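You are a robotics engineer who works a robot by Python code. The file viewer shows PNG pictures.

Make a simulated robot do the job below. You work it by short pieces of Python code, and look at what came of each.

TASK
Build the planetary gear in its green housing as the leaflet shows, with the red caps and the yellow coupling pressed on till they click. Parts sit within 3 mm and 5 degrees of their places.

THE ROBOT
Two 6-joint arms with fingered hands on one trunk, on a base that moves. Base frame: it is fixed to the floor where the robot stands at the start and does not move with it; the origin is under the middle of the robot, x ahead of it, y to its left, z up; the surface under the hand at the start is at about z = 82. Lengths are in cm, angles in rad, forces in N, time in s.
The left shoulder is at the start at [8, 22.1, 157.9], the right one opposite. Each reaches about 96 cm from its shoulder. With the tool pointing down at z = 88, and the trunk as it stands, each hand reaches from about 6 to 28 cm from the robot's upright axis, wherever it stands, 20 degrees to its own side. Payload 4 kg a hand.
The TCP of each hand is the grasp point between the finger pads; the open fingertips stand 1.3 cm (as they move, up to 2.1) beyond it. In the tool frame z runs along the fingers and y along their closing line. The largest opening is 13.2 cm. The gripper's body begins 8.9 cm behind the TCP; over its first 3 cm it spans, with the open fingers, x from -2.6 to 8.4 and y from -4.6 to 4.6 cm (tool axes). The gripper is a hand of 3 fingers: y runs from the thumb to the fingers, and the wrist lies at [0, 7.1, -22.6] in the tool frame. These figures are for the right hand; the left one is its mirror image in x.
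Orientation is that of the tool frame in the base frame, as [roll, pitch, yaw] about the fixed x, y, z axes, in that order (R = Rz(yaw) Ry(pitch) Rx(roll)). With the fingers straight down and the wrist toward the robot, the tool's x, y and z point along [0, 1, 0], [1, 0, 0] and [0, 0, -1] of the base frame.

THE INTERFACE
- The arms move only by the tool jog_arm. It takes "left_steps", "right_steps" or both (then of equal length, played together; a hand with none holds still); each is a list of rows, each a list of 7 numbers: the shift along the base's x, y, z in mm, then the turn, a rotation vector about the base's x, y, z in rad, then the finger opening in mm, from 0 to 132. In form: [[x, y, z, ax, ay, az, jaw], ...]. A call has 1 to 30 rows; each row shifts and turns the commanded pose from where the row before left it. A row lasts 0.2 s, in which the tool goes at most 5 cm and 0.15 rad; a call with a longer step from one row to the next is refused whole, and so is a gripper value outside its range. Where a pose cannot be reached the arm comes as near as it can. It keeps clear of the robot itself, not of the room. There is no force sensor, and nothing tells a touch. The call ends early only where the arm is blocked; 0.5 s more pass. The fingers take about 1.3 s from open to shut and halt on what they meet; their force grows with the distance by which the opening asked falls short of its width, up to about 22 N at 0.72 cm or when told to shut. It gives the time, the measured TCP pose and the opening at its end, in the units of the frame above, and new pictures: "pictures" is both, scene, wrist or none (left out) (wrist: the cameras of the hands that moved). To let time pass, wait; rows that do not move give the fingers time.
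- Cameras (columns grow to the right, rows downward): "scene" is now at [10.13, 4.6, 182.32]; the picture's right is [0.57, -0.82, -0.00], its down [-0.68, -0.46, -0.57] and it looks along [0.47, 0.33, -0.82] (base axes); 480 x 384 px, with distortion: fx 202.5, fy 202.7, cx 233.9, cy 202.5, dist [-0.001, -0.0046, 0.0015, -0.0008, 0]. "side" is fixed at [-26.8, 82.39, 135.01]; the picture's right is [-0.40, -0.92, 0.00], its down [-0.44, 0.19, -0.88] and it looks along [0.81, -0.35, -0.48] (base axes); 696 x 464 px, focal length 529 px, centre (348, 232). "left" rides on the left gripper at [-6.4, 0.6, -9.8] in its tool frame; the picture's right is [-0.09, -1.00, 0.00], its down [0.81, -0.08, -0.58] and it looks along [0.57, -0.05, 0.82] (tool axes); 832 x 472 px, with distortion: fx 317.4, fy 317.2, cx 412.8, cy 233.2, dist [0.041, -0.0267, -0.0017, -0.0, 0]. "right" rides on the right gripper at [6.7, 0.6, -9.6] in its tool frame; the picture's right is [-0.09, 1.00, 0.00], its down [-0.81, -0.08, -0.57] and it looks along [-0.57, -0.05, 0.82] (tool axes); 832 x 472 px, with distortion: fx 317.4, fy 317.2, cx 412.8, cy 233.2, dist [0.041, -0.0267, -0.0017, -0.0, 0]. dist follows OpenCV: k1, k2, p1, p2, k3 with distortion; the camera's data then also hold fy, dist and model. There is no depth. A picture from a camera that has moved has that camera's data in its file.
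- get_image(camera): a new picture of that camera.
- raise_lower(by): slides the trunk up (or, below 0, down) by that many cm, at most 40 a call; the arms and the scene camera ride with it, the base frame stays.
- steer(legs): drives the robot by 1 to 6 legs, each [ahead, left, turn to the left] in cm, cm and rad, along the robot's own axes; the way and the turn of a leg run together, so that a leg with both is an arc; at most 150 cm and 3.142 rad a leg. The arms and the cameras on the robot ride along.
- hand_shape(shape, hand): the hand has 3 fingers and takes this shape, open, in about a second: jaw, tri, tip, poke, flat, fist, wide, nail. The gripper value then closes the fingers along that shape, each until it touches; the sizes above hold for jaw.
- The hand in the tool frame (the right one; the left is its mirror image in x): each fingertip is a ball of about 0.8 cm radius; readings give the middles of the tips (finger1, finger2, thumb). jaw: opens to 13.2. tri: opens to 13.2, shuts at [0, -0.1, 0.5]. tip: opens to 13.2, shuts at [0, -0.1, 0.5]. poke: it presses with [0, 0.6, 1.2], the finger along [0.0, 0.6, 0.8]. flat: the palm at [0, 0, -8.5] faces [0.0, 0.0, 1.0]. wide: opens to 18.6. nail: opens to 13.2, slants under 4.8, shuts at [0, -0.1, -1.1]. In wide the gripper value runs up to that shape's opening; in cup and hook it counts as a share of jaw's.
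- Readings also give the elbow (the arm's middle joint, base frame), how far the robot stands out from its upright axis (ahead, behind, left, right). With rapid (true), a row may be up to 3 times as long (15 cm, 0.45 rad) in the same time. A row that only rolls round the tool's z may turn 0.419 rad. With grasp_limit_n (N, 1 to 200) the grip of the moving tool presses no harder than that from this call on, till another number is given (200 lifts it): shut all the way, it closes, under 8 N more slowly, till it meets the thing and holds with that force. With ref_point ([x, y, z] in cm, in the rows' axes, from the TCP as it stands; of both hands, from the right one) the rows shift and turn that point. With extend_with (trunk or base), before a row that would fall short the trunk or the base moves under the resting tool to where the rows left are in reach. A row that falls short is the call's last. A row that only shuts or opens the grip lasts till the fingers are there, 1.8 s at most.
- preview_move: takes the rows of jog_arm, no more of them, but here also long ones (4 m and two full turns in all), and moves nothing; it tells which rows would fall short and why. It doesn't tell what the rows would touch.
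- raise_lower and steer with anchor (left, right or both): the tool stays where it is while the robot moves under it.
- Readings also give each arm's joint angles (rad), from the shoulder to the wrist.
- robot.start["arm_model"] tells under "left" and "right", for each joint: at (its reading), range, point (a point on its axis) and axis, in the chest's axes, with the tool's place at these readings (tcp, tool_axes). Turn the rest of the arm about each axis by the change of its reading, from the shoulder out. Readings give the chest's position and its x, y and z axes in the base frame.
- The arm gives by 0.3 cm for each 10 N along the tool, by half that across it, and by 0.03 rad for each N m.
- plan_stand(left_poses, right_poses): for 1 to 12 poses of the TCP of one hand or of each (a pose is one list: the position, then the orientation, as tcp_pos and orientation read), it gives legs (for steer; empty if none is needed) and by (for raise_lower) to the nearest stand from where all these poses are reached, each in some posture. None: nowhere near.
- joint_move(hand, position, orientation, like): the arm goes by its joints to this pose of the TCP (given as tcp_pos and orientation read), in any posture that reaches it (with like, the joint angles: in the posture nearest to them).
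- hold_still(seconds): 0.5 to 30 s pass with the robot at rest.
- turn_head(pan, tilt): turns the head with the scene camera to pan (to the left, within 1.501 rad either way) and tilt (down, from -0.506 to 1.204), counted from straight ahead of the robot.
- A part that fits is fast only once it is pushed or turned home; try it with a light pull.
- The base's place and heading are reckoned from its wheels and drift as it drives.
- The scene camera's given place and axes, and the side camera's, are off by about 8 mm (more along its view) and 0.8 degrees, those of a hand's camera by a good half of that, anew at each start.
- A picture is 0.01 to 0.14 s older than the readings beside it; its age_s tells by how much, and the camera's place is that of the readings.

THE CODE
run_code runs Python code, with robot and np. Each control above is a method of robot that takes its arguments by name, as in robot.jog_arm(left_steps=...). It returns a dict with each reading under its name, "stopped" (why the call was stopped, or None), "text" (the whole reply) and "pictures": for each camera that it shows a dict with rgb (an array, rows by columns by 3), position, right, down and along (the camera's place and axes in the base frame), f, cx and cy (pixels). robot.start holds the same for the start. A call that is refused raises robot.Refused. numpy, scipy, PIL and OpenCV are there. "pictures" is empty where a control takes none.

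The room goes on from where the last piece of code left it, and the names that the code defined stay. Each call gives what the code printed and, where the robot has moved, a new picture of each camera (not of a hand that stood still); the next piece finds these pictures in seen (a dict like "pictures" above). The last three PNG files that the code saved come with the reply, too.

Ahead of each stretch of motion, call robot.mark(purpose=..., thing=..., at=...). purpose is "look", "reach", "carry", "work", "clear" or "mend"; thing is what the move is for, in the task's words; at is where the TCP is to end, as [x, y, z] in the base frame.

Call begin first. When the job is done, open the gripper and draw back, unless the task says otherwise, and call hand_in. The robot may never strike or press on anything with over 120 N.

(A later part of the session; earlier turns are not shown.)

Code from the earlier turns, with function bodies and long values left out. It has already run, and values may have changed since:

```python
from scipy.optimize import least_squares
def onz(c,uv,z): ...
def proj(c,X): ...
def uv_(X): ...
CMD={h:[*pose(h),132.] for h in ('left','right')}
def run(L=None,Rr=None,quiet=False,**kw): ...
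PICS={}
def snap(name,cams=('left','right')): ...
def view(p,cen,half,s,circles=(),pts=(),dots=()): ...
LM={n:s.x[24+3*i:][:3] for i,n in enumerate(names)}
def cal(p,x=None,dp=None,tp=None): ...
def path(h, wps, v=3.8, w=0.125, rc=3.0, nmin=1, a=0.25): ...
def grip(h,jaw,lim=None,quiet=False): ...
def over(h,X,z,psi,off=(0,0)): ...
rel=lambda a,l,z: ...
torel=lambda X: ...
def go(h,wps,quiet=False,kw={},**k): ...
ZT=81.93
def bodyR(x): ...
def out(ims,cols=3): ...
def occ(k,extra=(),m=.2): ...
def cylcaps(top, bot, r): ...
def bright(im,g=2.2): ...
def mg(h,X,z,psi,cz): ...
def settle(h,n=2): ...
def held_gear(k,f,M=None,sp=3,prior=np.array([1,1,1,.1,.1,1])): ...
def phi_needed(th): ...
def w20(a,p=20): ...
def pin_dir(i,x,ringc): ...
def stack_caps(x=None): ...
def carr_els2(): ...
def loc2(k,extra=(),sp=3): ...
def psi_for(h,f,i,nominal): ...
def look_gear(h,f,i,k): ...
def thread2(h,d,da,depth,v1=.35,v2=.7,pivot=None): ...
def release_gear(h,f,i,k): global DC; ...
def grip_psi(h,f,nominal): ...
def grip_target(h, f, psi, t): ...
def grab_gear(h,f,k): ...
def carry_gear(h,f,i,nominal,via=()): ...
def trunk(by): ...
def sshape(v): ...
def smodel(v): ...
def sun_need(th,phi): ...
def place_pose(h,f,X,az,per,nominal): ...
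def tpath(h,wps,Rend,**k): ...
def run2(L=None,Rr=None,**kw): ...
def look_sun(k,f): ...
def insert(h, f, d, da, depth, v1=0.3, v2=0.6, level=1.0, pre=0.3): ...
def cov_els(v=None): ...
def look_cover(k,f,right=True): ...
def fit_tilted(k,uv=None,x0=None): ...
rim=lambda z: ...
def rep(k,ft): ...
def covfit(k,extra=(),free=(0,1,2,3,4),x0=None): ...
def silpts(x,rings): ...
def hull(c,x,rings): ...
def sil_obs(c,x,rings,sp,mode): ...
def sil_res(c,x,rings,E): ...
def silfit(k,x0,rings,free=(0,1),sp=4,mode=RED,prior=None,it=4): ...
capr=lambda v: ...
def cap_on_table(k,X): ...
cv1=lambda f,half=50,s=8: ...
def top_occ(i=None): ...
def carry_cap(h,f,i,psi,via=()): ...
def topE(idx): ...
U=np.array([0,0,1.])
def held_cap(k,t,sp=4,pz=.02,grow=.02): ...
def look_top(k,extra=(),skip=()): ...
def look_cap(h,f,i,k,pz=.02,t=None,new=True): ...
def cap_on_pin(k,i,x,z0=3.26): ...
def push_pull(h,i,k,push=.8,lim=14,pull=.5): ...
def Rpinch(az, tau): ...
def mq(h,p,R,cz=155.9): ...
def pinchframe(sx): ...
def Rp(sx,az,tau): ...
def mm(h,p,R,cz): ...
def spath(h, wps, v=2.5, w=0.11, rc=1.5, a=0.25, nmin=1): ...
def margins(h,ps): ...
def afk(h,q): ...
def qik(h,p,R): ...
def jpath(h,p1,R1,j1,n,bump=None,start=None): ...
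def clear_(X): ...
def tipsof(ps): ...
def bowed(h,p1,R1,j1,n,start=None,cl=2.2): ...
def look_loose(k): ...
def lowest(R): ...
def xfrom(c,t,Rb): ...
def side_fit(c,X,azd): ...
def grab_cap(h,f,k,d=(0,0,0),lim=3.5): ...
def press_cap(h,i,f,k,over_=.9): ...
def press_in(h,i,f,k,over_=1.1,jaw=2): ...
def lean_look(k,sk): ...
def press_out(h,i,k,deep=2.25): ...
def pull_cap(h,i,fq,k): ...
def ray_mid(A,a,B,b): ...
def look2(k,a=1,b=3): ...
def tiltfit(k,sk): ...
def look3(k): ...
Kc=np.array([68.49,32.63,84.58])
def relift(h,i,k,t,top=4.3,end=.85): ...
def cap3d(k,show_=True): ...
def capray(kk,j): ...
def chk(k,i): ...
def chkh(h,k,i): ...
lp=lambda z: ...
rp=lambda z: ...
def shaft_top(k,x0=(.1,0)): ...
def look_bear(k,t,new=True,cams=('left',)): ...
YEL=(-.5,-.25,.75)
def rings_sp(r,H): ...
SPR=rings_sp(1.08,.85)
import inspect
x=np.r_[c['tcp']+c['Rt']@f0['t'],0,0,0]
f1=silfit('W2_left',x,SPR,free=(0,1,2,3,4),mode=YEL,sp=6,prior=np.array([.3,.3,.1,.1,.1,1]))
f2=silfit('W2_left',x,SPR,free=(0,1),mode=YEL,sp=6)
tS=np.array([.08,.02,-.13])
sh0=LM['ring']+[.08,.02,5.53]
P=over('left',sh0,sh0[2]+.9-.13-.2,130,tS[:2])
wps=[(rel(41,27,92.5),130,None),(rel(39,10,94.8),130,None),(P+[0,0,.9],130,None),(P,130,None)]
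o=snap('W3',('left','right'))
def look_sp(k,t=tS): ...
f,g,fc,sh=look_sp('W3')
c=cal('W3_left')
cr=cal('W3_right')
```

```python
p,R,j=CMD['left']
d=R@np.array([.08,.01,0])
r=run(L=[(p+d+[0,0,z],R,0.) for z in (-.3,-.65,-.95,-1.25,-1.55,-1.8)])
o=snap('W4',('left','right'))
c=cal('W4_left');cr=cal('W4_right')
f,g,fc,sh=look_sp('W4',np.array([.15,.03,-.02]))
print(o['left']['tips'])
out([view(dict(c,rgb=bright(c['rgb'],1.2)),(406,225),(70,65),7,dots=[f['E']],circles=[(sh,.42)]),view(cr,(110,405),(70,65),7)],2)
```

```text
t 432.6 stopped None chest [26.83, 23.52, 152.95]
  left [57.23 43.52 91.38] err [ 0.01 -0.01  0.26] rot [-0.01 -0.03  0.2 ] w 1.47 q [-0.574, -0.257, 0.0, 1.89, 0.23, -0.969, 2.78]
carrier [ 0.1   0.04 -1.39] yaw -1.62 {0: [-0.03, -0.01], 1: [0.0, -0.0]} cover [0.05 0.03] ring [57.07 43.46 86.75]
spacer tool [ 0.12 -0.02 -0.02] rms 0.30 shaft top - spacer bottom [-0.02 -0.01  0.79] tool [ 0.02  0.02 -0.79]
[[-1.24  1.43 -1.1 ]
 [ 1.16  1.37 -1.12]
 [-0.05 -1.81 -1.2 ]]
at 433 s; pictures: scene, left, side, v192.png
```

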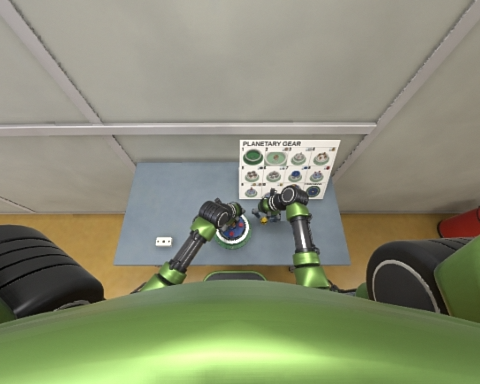

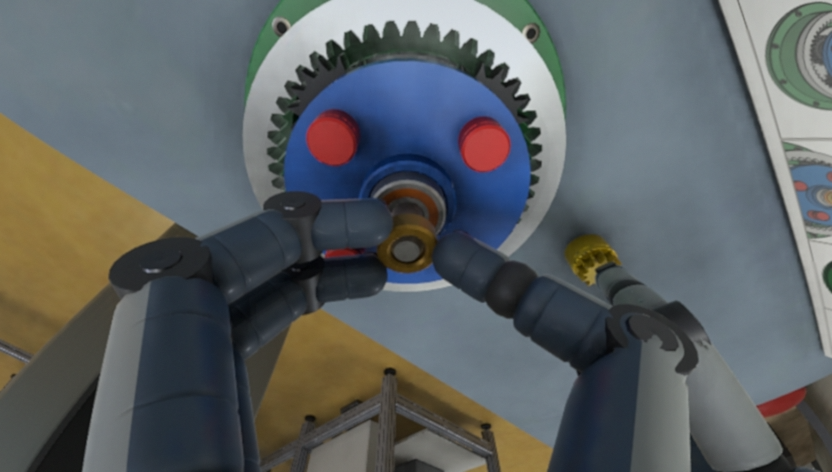

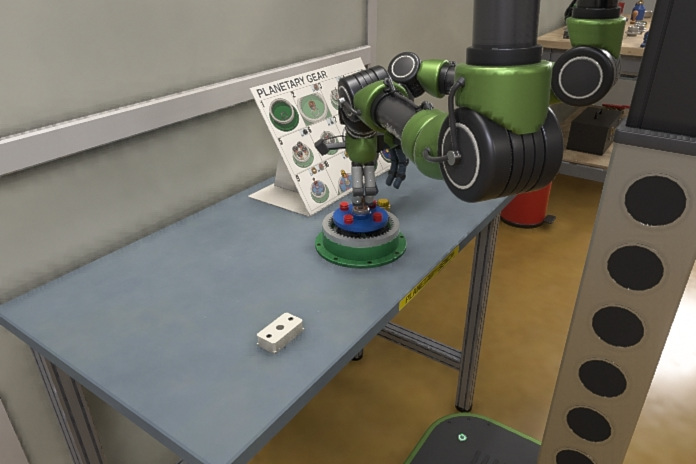

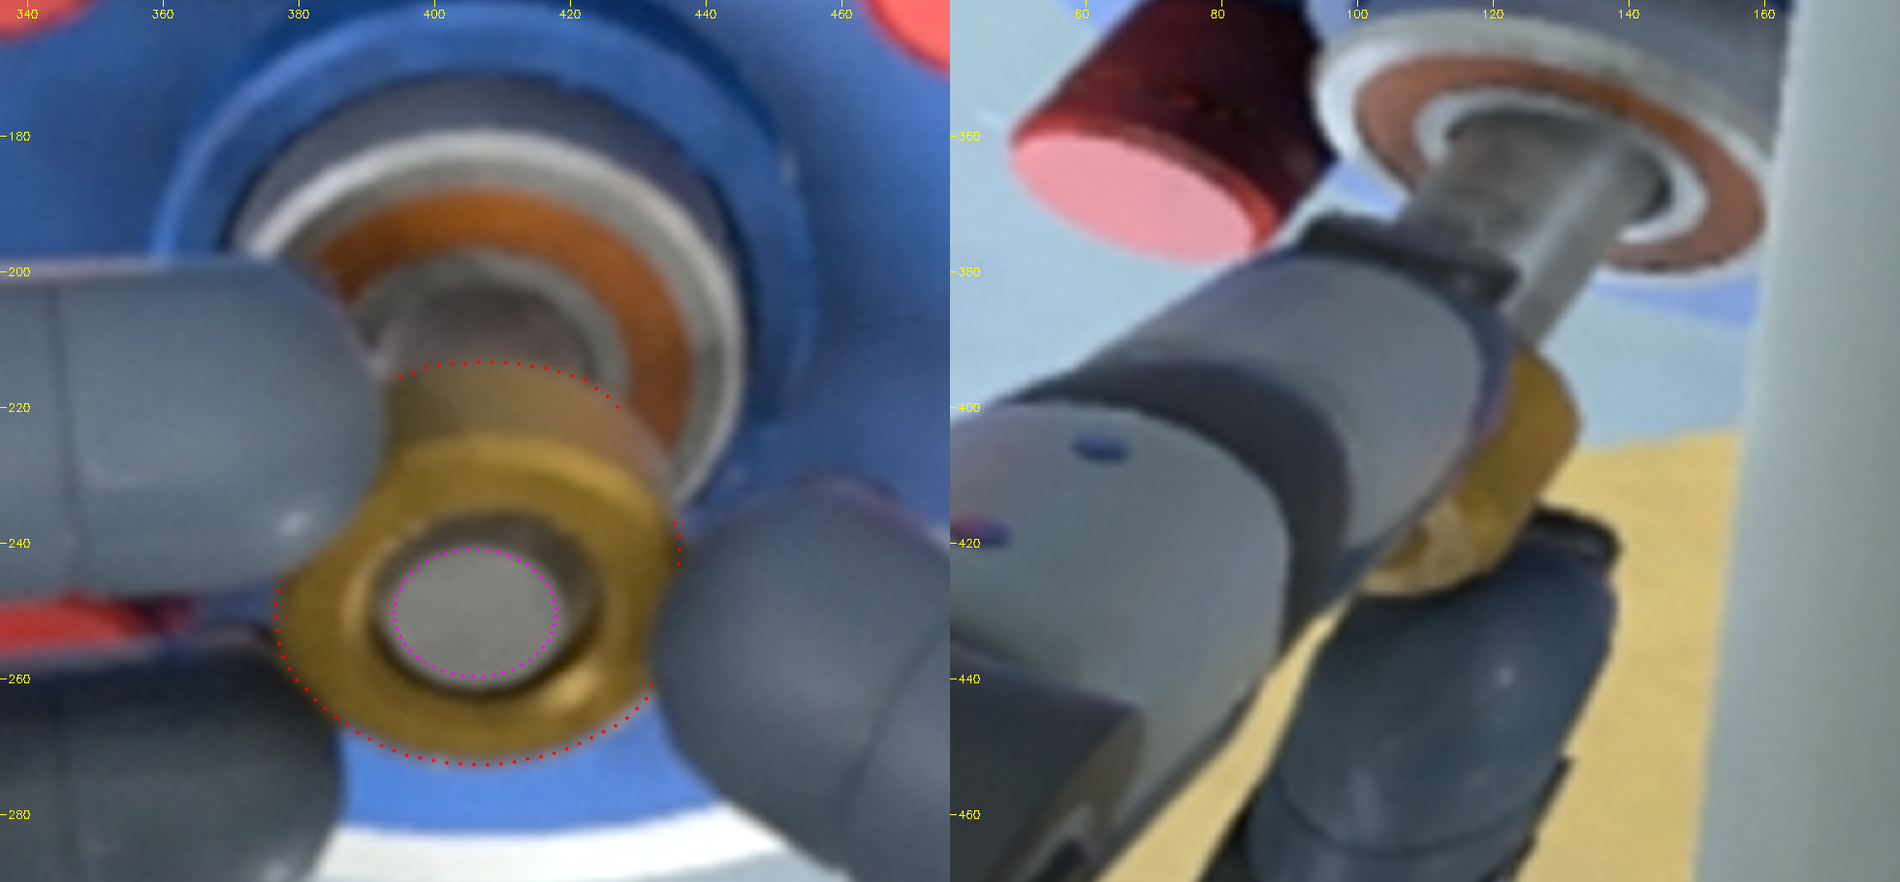

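```python
p,R,j=CMD['left']
r=run(L=[(p+[0,0,z],R,0.) for z in (-.45,-.9,-1.25)])
robot.mark(purpose='clear',thing='spacer ring',at=list(rel(43,14,92.5).round(1)))
r=grip('left',30.)
o=snap('W5',('left','right'))
c=cal('W5_left');cr=cal('W5_right')
out([view(dict(c,rgb=bright(c['rgb'],1.2)),(406,235),(70,65),7),view(cr,(110,385),(70,65),7)],2)
for cz in (152.9,):
  print([ (a,l,[mg('left',rel(a,l,0),92.5,ps,cz) for ps in (110,120,130,140)]) for a,l in ((43,14),(41,15),(44,16))])
  print([ (z,[mg('right',LM['ring'],z,ps,cz) for ps in (80,90,100,110,120,130)]) for z in (92,95,97)])
```

```text
t 433.8 stopped None chest [26.84, 23.52, 152.94]
  left [57.24 43.54 90.22] err [0.02 0.01 0.35] rot [-0.01 -0.03  0.2 ] w 1.42 q [-0.578, -0.255, 0.0, 1.852, 0.236, -0.932, 2.772]
t 435.0 stopped None chest [26.83, 23.51, 152.94]
  left [57.26 43.53 90.19] err [ 0.04 -0.    0.32] rot [-0.01 -0.03  0.2 ] w 2.95 q [-0.578, -0.255, 0.0, 1.85, 0.234, -0.93, 2.772]
  tips [[-1.21, 2.23, -1.02], [1.17, 2.33, -1.06], [0.0, -2.48, -1.2]]
[(43, 14, [' 0.59', ' 0.71', ' 0.70', ' 0.54']), (41, 15, [' 0.58', ' 0.67', ' 0.65', ' 0.57']), (44, 16, [' 0.56', ' 0.67', ' 0.72', ' 0.61'])]
[(92, [' 0.58', ' 0.69', ' 0.75', ' 0.60', ' 0.38', ' 0.14']), (95, [' 0.51', ' 0.62', ' 0.66', ' 0.56', ' 0.35', ' 0.12']), (97, [' 0.46', ' 0.57', ' 0.61', ' 0.53', ' 0.33', ' 0.11'])]
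at 435 s; pictures: scene, left, side, v193.png
```

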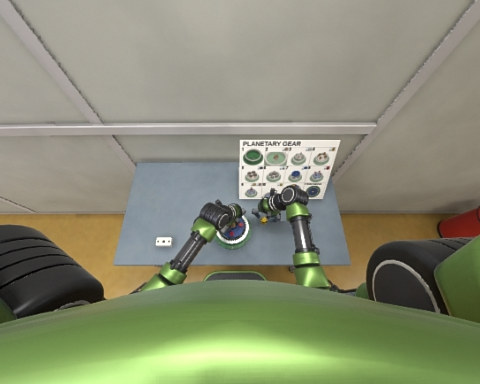

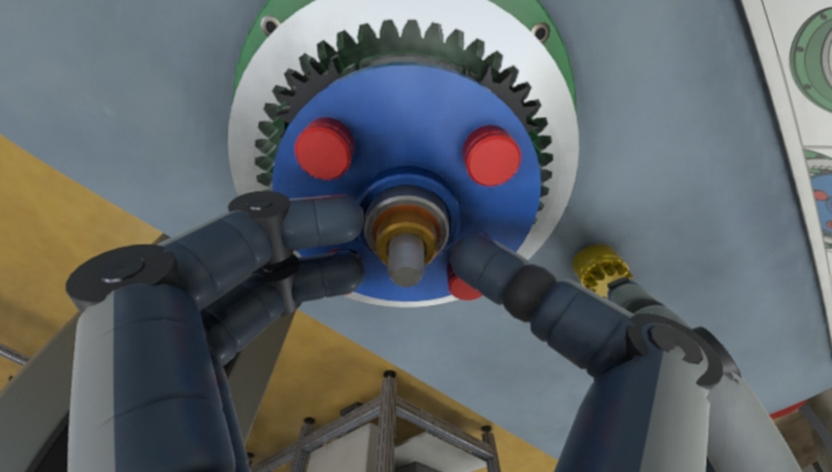

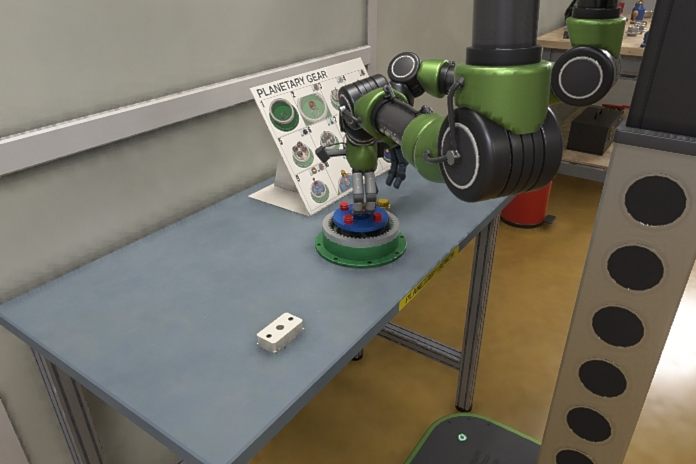

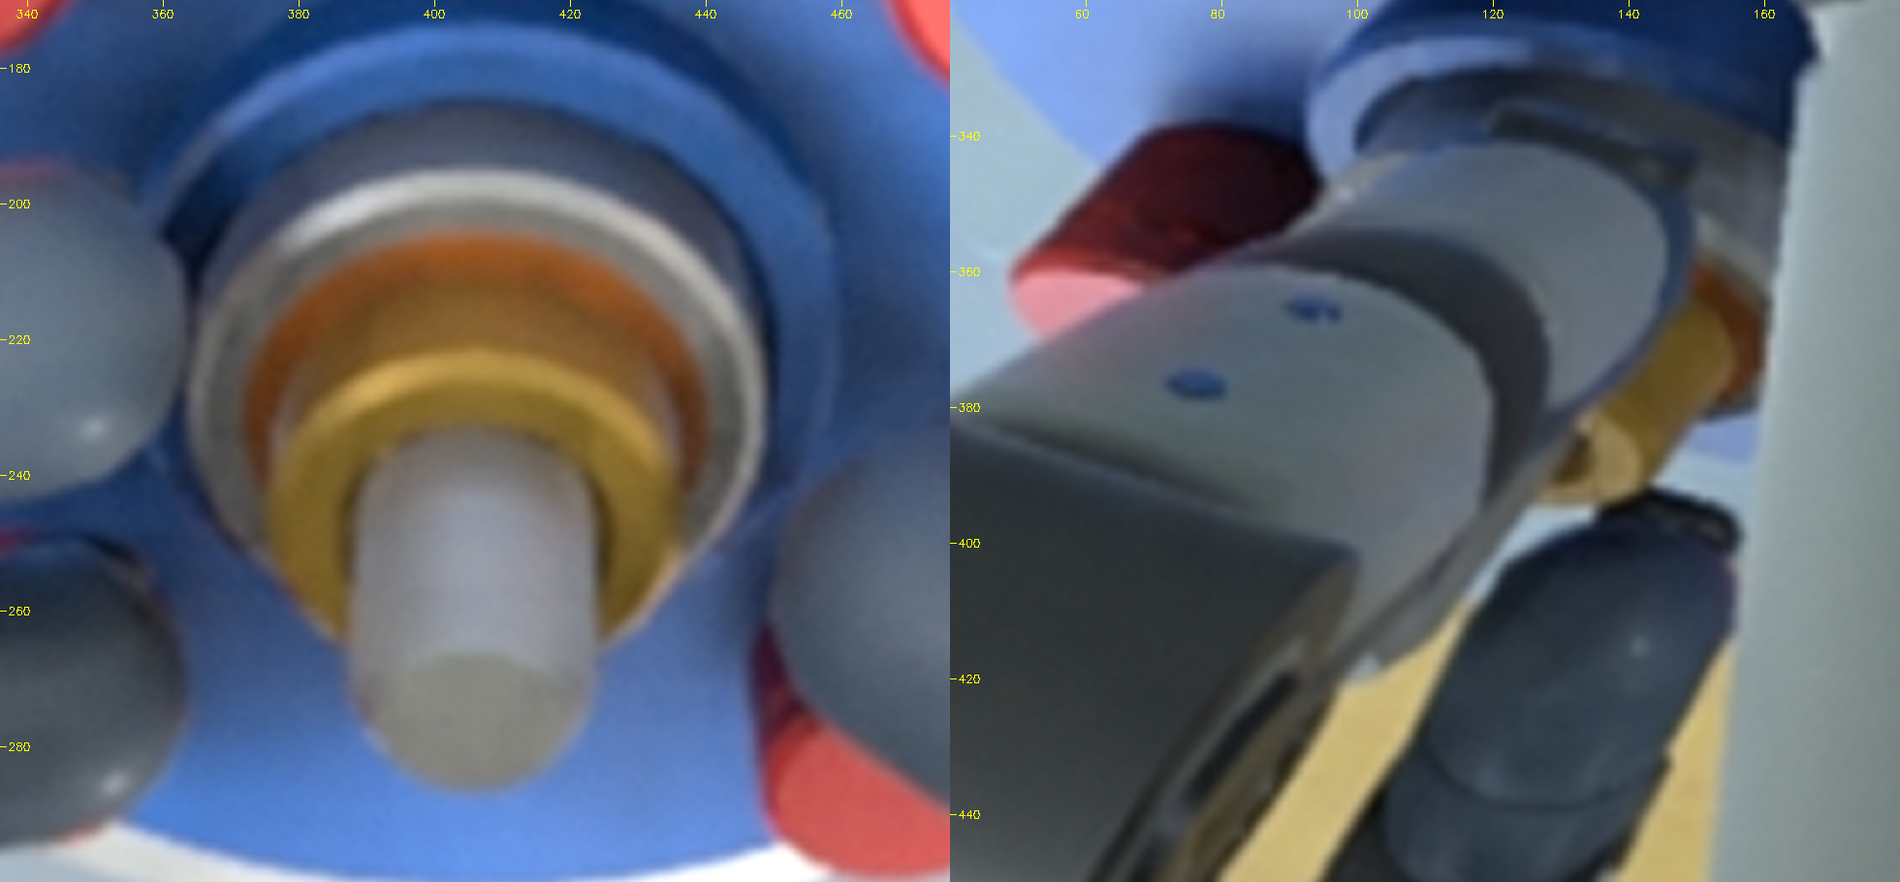

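```python
cr=cal('W5_right');cl=cal('W3_left');c5=cal('W5_left')
K0=np.r_[Kc[:2],ZT]
out([view(cr,Kc-[0,0,1.2],45,9,circles=[(K0,1.5),(Kc,1.5)]),view(dict(cr,rgb=(cr['rgb']*.7).astype(np.uint8)),Kc-[0,0,1.2],45,9),view(dict(cl,rgb=bright(cl['rgb'],1.3)),Kc-[0,0,1.2],45,9,circles=[(K0,1.5),(Kc,1.5)]),view(dict(c5,rgb=bright(c5['rgb'],1.3)),Kc-[0,0,1.2],45,9)],2)
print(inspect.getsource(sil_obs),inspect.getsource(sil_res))
print([k for k in PICS if 'leaf' in k.lower()])
```

```text
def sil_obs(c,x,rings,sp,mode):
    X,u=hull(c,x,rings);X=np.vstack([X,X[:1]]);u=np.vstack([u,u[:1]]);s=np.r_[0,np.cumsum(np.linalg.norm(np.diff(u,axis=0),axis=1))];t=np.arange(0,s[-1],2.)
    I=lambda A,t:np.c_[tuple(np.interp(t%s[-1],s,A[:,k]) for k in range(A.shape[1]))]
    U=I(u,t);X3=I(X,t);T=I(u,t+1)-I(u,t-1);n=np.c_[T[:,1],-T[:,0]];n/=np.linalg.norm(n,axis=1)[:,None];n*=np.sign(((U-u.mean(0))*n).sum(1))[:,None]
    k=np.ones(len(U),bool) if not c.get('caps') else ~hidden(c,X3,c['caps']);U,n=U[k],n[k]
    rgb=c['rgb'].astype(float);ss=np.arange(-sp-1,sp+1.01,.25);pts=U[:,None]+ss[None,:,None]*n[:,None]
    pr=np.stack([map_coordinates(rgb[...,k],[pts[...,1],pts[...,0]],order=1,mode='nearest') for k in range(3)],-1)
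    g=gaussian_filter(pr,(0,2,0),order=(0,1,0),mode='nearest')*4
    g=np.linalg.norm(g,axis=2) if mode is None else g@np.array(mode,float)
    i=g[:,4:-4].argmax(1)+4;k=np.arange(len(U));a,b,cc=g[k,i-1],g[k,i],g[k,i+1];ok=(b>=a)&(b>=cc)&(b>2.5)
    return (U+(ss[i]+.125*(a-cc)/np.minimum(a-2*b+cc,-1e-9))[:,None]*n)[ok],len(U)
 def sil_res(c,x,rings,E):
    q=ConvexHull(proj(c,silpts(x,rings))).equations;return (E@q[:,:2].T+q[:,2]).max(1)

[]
at 435 s; pictures: v194.png
```

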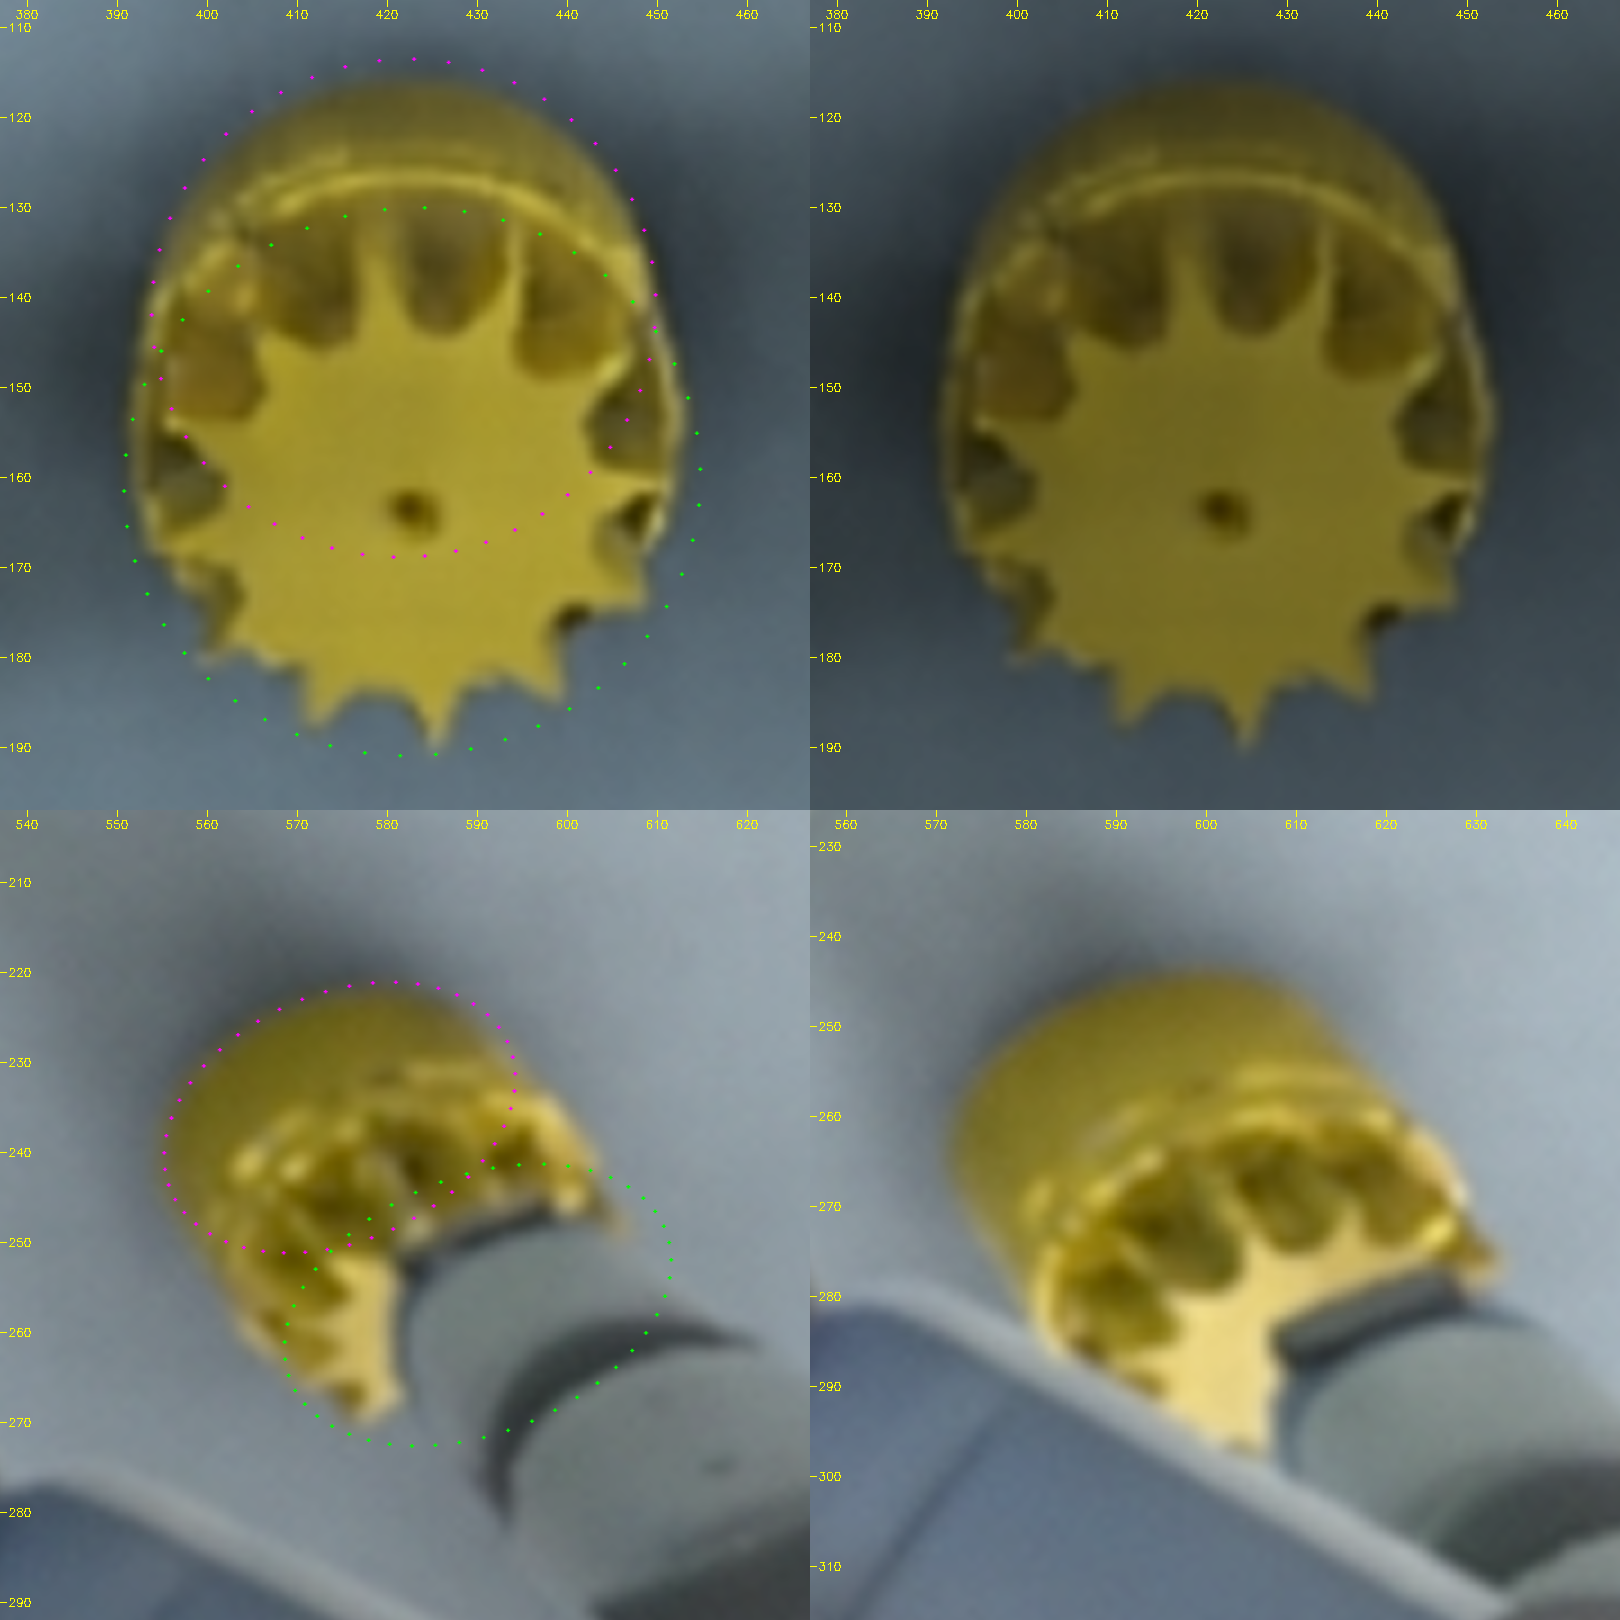

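```python
tipsK=np.array([(425.3,189.7),(438.8,184.3),(448.3,174),(450.3,161.3),(446.3,147.5),(395.7,154),(394.3,167.5),(399.3,180.3),(412,187.5)])
cr=occ('W5_right',m=.05)
def ringsK(r,h): return [(r-.08,0),(r,.08),(r,h-.06),(r-.06,h)]
x=np.r_[Kc[:2]-[.05,0],ZT,0,0,0];r_=1.46;h_=1.7
for it in range(3):
    E,N=sil_obs(cr,x,ringsK(r_,h_),3,YEL);E=E[E[:,1]<166]
    def res(y):
        xx=np.r_[y[:2],ZT,0,0,0];T=np.r_[y[:2],ZT+y[4]]
        q=onz(cr,tipsK,T[2]);rr=(np.linalg.norm(q[:,:2]-T[:2],axis=1)-y[5])*20
        return np.r_[sil_res(cr,xx,ringsK(y[2],y[3]),E),rr,(proj(cr,T)-[422.6,163.8])*2]
    y=least_squares(res,[x[0],x[1],r_,h_,2.65,1.33],loss='soft_l1',f_scale=.4).x;x[:2]=y[:2];r_,h_=y[2:4]
    print(y,np.median(abs(res(y))))
q=onz(cr,tipsK,ZT+y[4]);print(np.degrees(np.arctan2(*(q[:,:2]-y[:2]).T[::-1])).round(0))
print('tool',cr['Rt'].T@(x[:3]-cr['tcp']),cr['tcp'])
KR,KH1,KH=y[2],y[3],y[4];K0=x[:3].copy()
out([view(cr,Kc-[0,0,1.2],45,9,circles=[(K0,KR-.08),(K0+[0,0,KH1],KR-.06),(K0+[0,0,KH],y[5])],dots=[E]),view(dict(c5,rgb=bright(c5['rgb'],1.3)),Kc-[0,0,1.2],45,9,circles=[(K0,KR-.08),(K0+[0,0,KH1],KR-.06),(K0+[0,0,KH],y[5])])],2)
```

```text
[68.37 32.61  1.52  1.78  2.56  1.35] 0.11384919682151917
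[68.37 32.61  1.52  1.77  2.57  1.35] 0.13323066108738146
[68.37 32.61  1.52  1.77  2.57  1.35] 0.12451970704790938
[-156. -126.  -96.  -68.  -37.   85.  114.  144.  175.]
tool [0.02 0.05 6.69] [68.37 32.65 88.62]
at 435 s; pictures: v195.png
```

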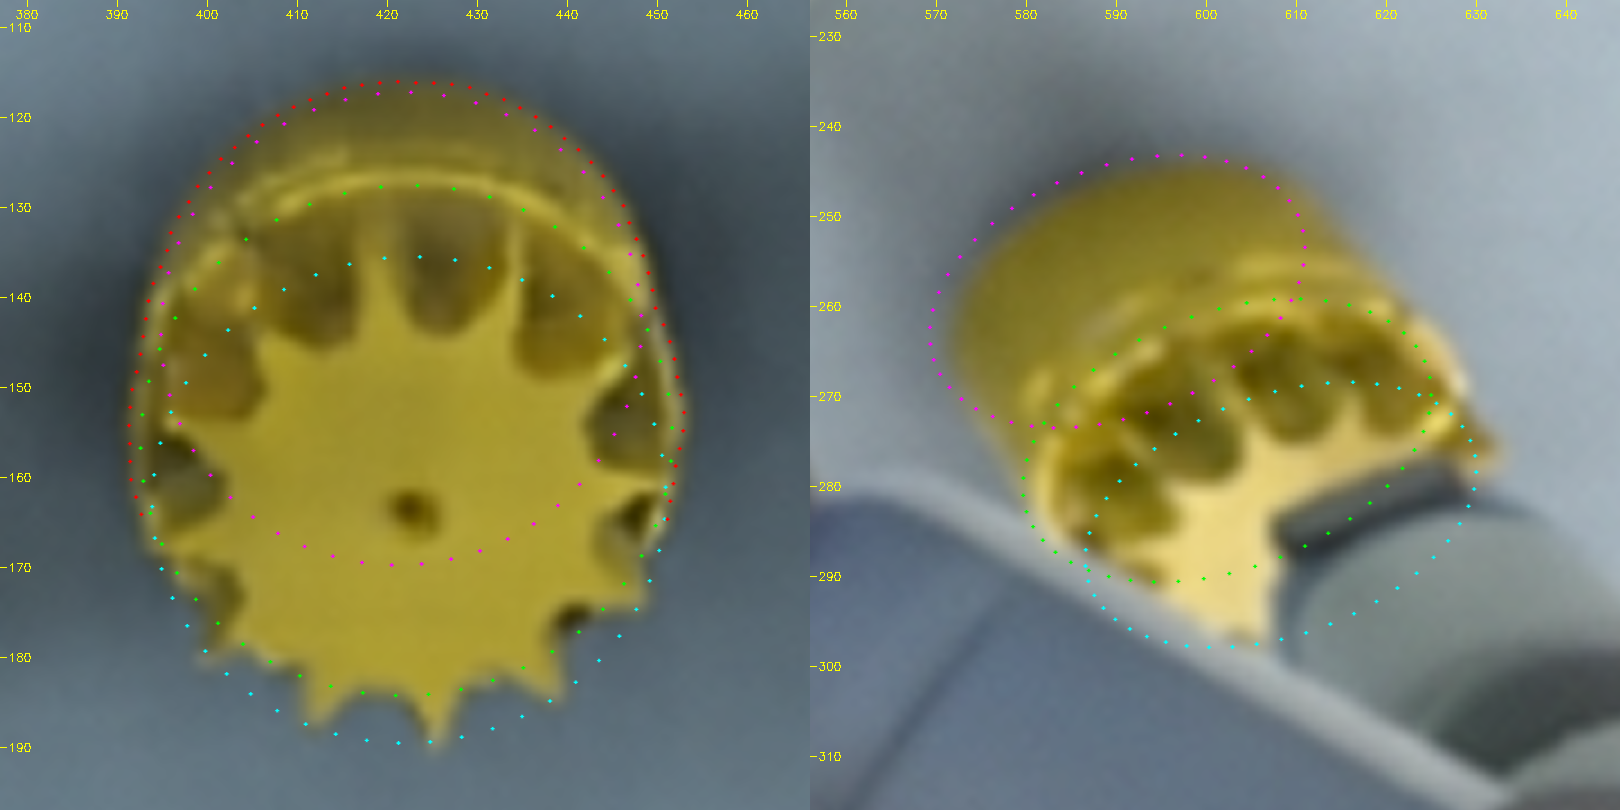

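```python
robot.mark(purpose='reach',thing='yellow coupling',at=[68.4,32.7,83.8])
pl=CMD['left'][0]
PL=path('left',[(pl+[0,0,3.9],130,34.),(rel(43,14,92.6),130,44.)],rc=1.2,v=3.5)
pr,Rr_,j=CMD['right']
tgt=pr+Rr_@np.array([0.02,.05-.15,0]);tgt[2]=83.75
PR=path('right',[(tgt,100,44.)],nmin=len(PL))
print(len(PL),len(PR),[p[0].round(1).tolist() for p in PL])
r=run2(PL,PR)
o=snap('X0',('left','right'))
cr=occ('X0_right',m=.05);cl=cal('X0_left')
KRG=ringsK(KR,KH1)
fk=silfit(cr,np.r_[K0,0,0,0],KRG,free=(0,1),mode=YEL,sp=5);print(fk['t'],fk['rms'],len(fk['E']))
out([view(cr,(412,235),(110,80),4,dots=[fk['E']],circles=[(fk['c']+[0,0,KH],1.35)]),bright(cl['rgb'],1.1)],2)
```

```text
6 6 [[57.2, 43.5, 91.6], [57.0, 45.5, 93.6], [56.7, 49.1, 93.3], [56.3, 52.6, 93.0], [55.9, 56.2, 92.7], [55.8, 58.0, 92.6]]
t 436.8 stopped None chest [26.84, 23.56, 152.95]
  left [55.62 57.96 92.8 ] err [-0.13  0.01  0.2 ] rot [-0.16 -0.1   0.2 ] w 4.27 q [-0.08, -0.213, 0.0, 1.894, 0.517, -1.197, 2.279]
  right [68.51 32.78 83.62] err [ 0.04  0.05 -0.13] rot [0.05 0.27 0.32] w 4.37 q [-0.037, -0.154, 0.0, 1.571, 0.71, -1.321, 1.632]
[-0.06  0.16  1.71] 0.615581407964956 92
at 437 s; pictures: scene, right, left, side, v196.png
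```

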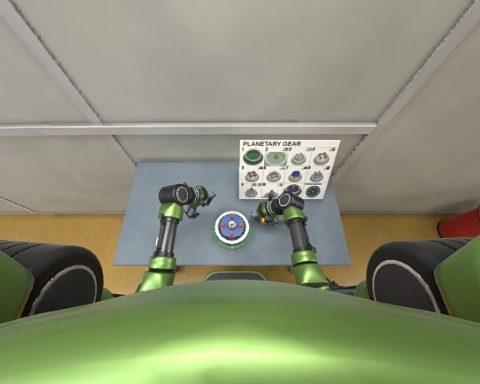

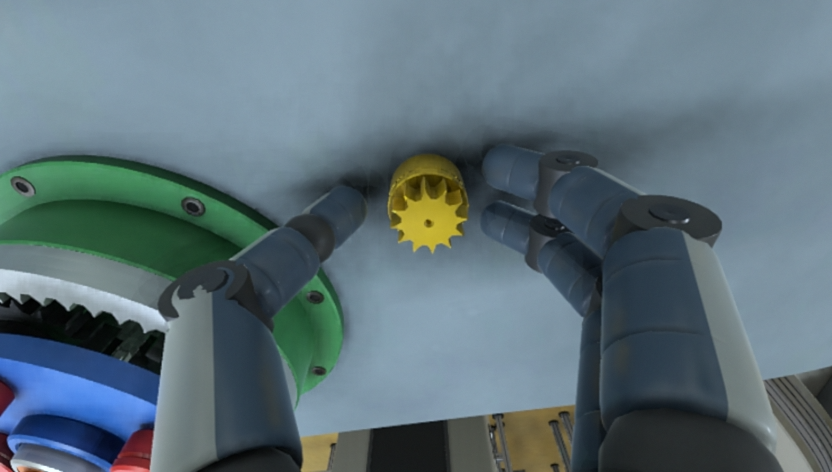

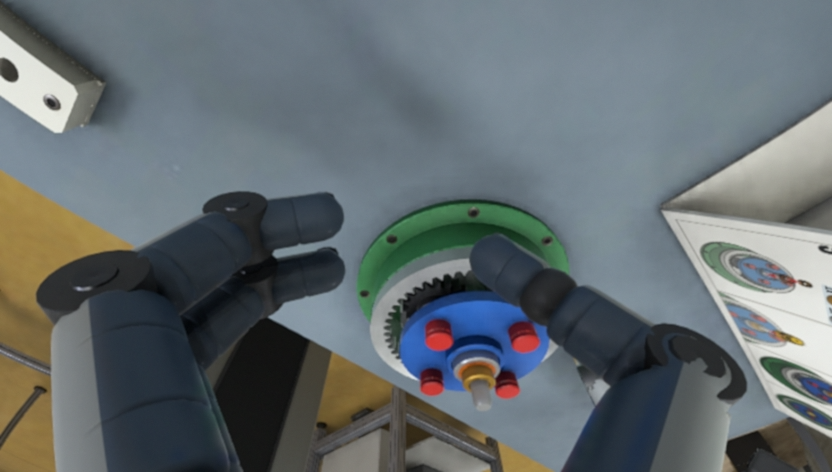

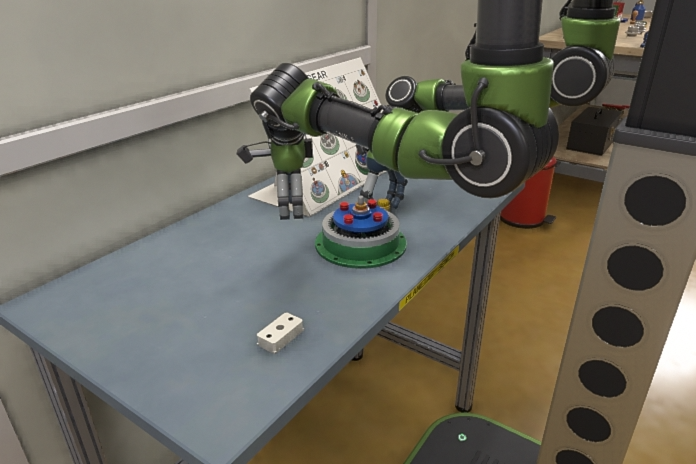

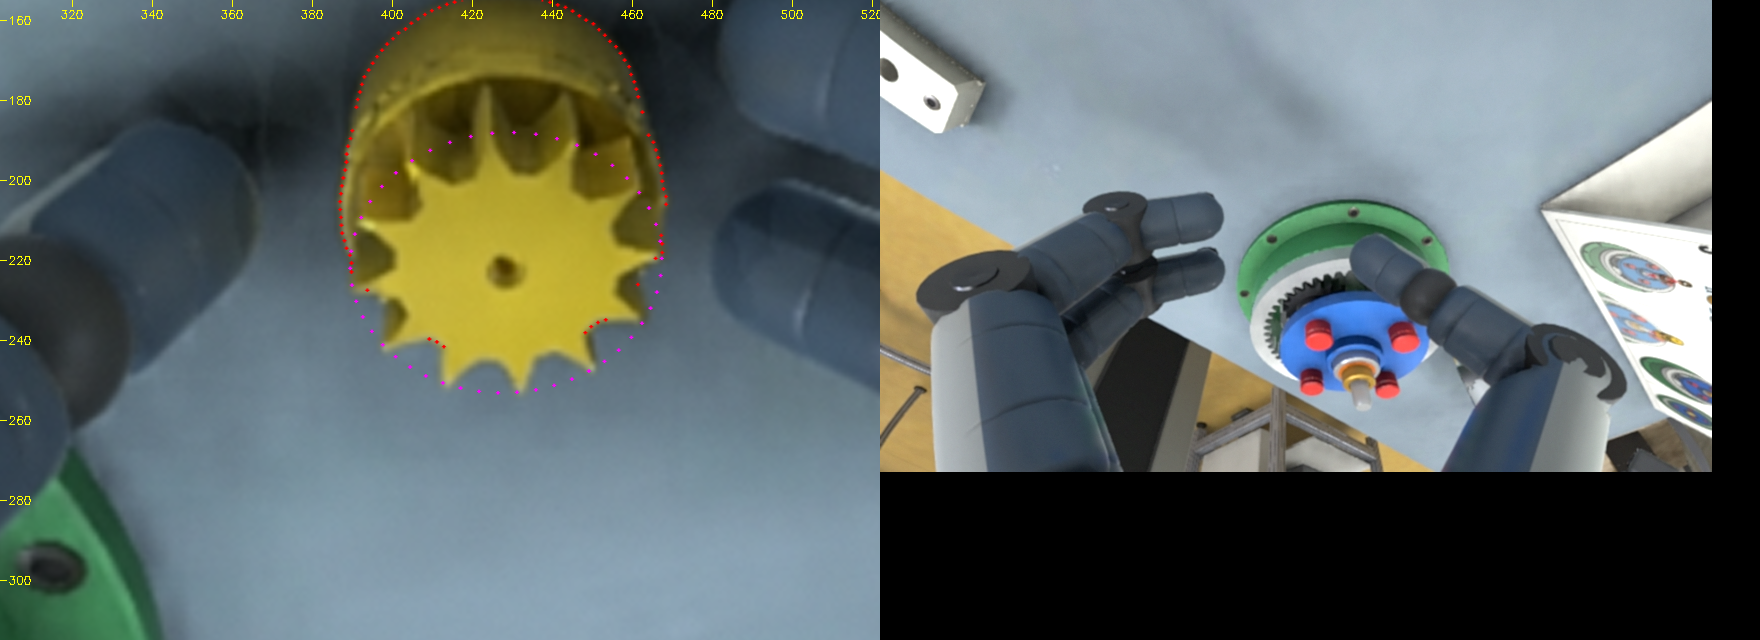

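```python
def spot(c,u,w=7):
    u=np.round(u).astype(int);g=c['rgb'][u[1]-w:u[1]+w+1,u[0]-w:u[0]+w+1,:2].astype(float).mean(2)
    m=np.clip(np.percentile(g,70)-g-6,0,None);m=np.minimum(m,20);yy,xx=np.mgrid[-w:w+1,-w:w+1]
    return u+np.array([(m*xx).sum(),(m*yy).sum()])/m.sum()
def fitK(k,x0,free=(0,1,3,4),sp=5,prior=np.array([1,1,.15,.1,.1,1]),top=True):
    c=occ(k,m=.05) if isinstance(k,str) else k;x=np.array(x0,float);xp=x.copy();free=list(free)
    def mk(y): z=x.copy();z[free]=y;return z
    for i in range(4):
        ax=bodyR(x)@U;E,N=sil_obs(c,x,KRG,sp if i<2 else 2,YEL)
        u0,u1=proj(c,x[:3]),proj(c,x[:3]+ax*KH1);dd=(u1-u0)/np.linalg.norm(u1-u0);E=E[(E-u1)@dd<2]
        s=spot(c,proj(c,x[:3]+ax*KH),9 if i<2 else 7) if top else None
        x=mk(least_squares(lambda y:np.r_[sil_res(c,mk(y),KRG,E),np.tile(proj(c,mk(y)[:3]+bodyR(mk(y))@U*KH)-s,5) if top else [],np.tile((mk(y)-xp)/prior*.25,4)],x[free],loss='soft_l1',f_scale=.4,x_scale=.1).x)
    e=sil_res(c,x,KRG,E);f=dict(x=x,c=x[:3],tilt=x[3:5],E=E[abs(e)<1],rms=float(np.median(abs(e))*1.48),cam=c,s=s,top=x[:3]+bodyR(x)@U*KH)
    if 'tcp' in c: f['t']=c['Rt'].T@(x[:3]-c['tcp']);f['tt']=np.degrees(c['Rt'].T@np.r_[x[3:5],0])[:2]
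    return f
def pk(f): print('K',f['c'],'tool',f['t'],'tilt',np.degrees(f['tilt']).round(1),'rms %.2f'%f['rms'],len(f['E']),'spot',f['s'])
for k in ('W5_right','X0_right'):
    pk(fitK(k,np.r_[K0,0,0,0]));pk(fitK(k,np.r_[K0,0,0,0],free=(0,1,2),prior=np.array([1,1,1,.1,.1,1])))
r=grip('right',0.,6)
o=snap('X1',('right',));f=fitK('X1_right',np.r_[K0,0,0,0]);pk(f);tK=f['t']
robot.mark(purpose='carry',thing='yellow coupling',at=[57.2,43.5,92.7])
p,R,j=CMD['right']
r=run(Rr=[(p+[0,0,z],R,0.) for z in (.7,2.,3.8)])
o=snap('X2',('right',));c=cal('X2_right');f=fitK('X2_right',np.r_[c['tcp']+c['Rt']@tK,0,0,0]);pk(f)
print(o['right']['tips'])
out([view(c,(425,205),(90,70),6,dots=[f['E']],circles=[(f['top'],1.35)])],1)
```

```text
K [68.36 32.6  81.93] tool [0.   0.06 6.69] tilt [-1.1  1.8] rms 0.15 60 spot [421.88 162.42]
K [68.35 32.6  81.8 ] tool [-0.01  0.05  6.82] tilt [0. 0.] rms 0.23 61 spot [421.88 162.42]
K [68.51 32.63 81.93] tool [-0.06  0.16  1.71] tilt [ 0.1 -0.1] rms 0.49 73 spot [428.36 222.89]
K [68.46 32.61 81.78] tool [-0.12  0.16  1.86] tilt [0. 0.] rms 0.26 77 spot [428.3  222.99]
t 438.2 stopped None chest [26.84, 23.55, 152.94]
  right [68.5  32.77 83.66] err [ 0.03  0.04 -0.09] rot [-0.05  0.23  0.32] w 2.28 q [-0.037, -0.154, 0.0, 1.573, 0.709, -1.321, 1.634]
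  tips [[1.21, 1.96, 0.53], [-1.19, 1.95, 0.48], [-0.01, -1.97, 0.29]]
K [68.5  32.6  81.93] tool [-0.06  0.17  1.75] tilt [1.  0.5] rms 0.25 48 spot [430.24 221.77]
t 439.3 stopped None chest [26.82, 23.54, 152.94]
  right [68.44 32.81 87.42] err [-0.03  0.08 -0.13] rot [0.13 0.24 0.26] w 2.26 q [-0.037, -0.176, 0.0, 1.705, 0.695, -1.405, 1.705]
K [68.49 32.6  85.69] tool [-0.05  0.16  1.75] tilt [ 0.3 -0.5] rms 0.34 57 spot [428.83 222.35]
[[ 1.21  1.99  0.54]
 [-1.19  1.95  0.48]
 [-0.01 -1.97  0.29]]
at 439 s; pictures: scene, right, side, v197.png
```

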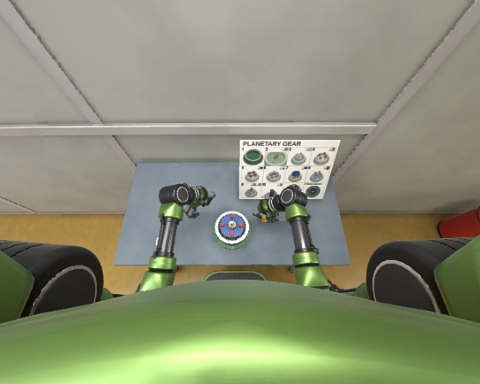

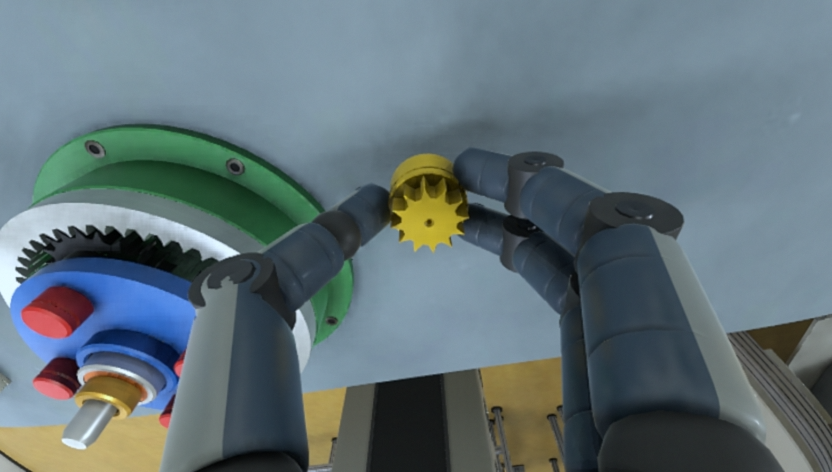

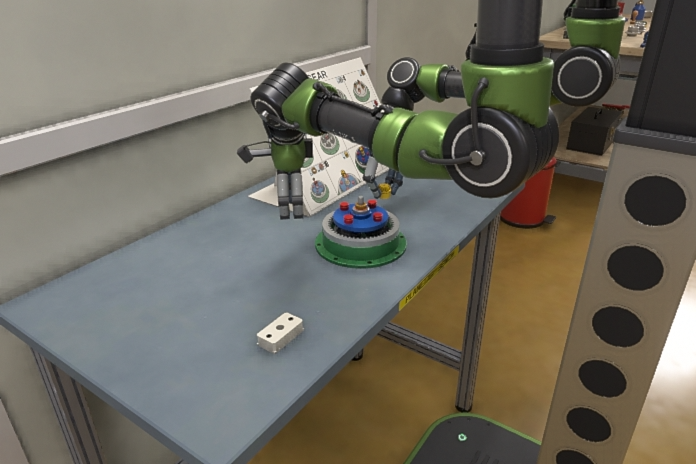

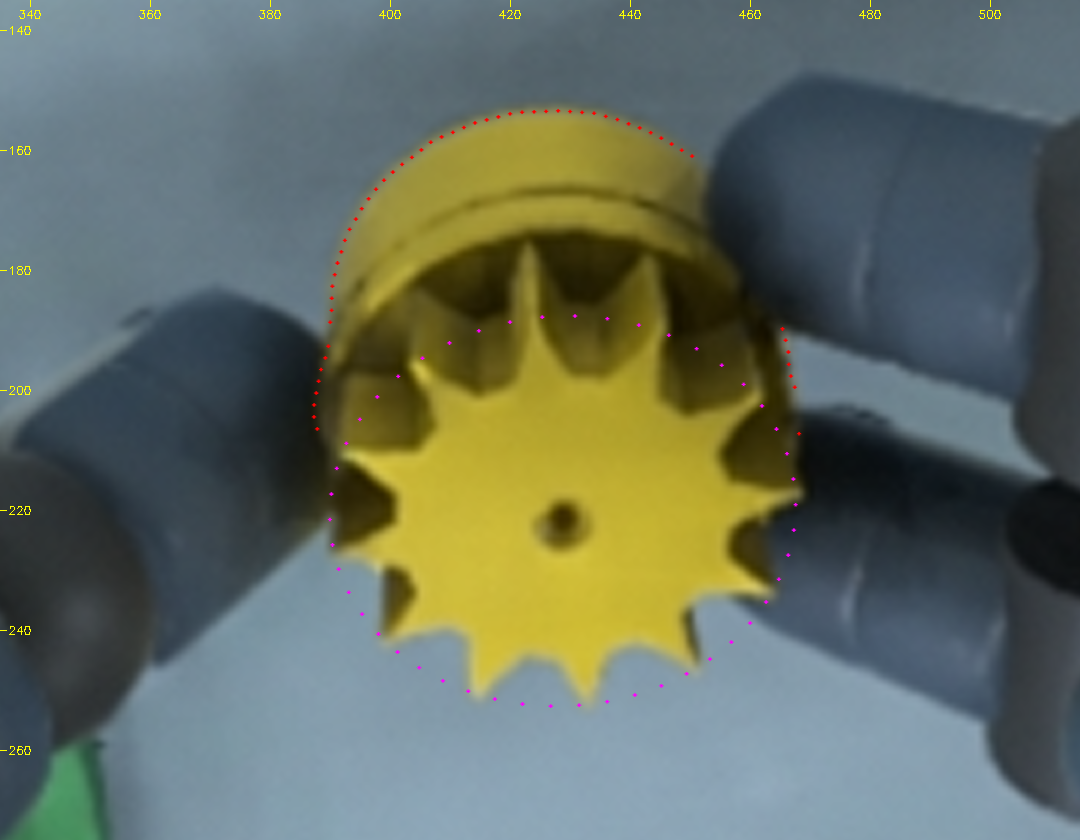

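```python
tK=f['t'].copy()
P=over('right',sh0,92.35+.8+tK[2],100,tK[:2]);p=CMD['right'][0]
mid=p+(P-p)*.3;mid[2]=95.4
r=go('right',[(mid,100,None),(P+[0,0,.6],100,None),(P,100,None)],rc=3.5)
o=snap('X3',('left','right'));c=cal('X3_right');cl=cal('X3_left')
f=fitK('X3_right',np.r_[c['tcp']+c['Rt']@tK,0,0,0]);pk(f)
ex=cylcaps(f['top'],f['c'],1.6)
g,fc=look_top('X3_right',ex);sh=g['c']+[.08,.02,5.53]
print('shaft top - K bottom',sh-f['c'],c['Rt'].T@(sh-f['c']))
out([view(c,(425,170),(130,110),3.6,dots=[f['E'],g['E'],fc['E']],circles=[(sh,.54),(sh-[0,0,1.45],1.08),(sh-[0,0,2.3],1.6)]),view(dict(cl,rgb=bright(cl['rgb'],1.2)),(485,410),(60,60),7.5,circles=[(sh,.42),(f['c'],1.44)])],2)
```

```text
t 441.3 stopped None chest [26.82, 23.56, 152.94]
  right [57.19 43.94 94.73] err [-0.01  0.23 -0.17] rot [-0.03  0.17  0.37] w 2.26 q [-0.545, -0.162, 0.0, 1.904, 0.531, -1.283, 2.255]
K [57.22 43.76 92.99] tool [-0.05  0.17  1.75] tilt [-0.2  0.6] rms 0.60 39 spot [428.72 220.88]
carrier [ 0.12  0.   -1.39] yaw -1.82 {0: [-0.02, -0.01], 1: [-0.0, -0.01], 3: [-0.02, 0.01]} cover [0.08 0.02] ring [57.02 43.54 86.67]
shaft top - K bottom [-0.12 -0.2  -0.79] [-0.18  0.15  0.79]
at 441 s; pictures: scene, right, side, v198.png
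```

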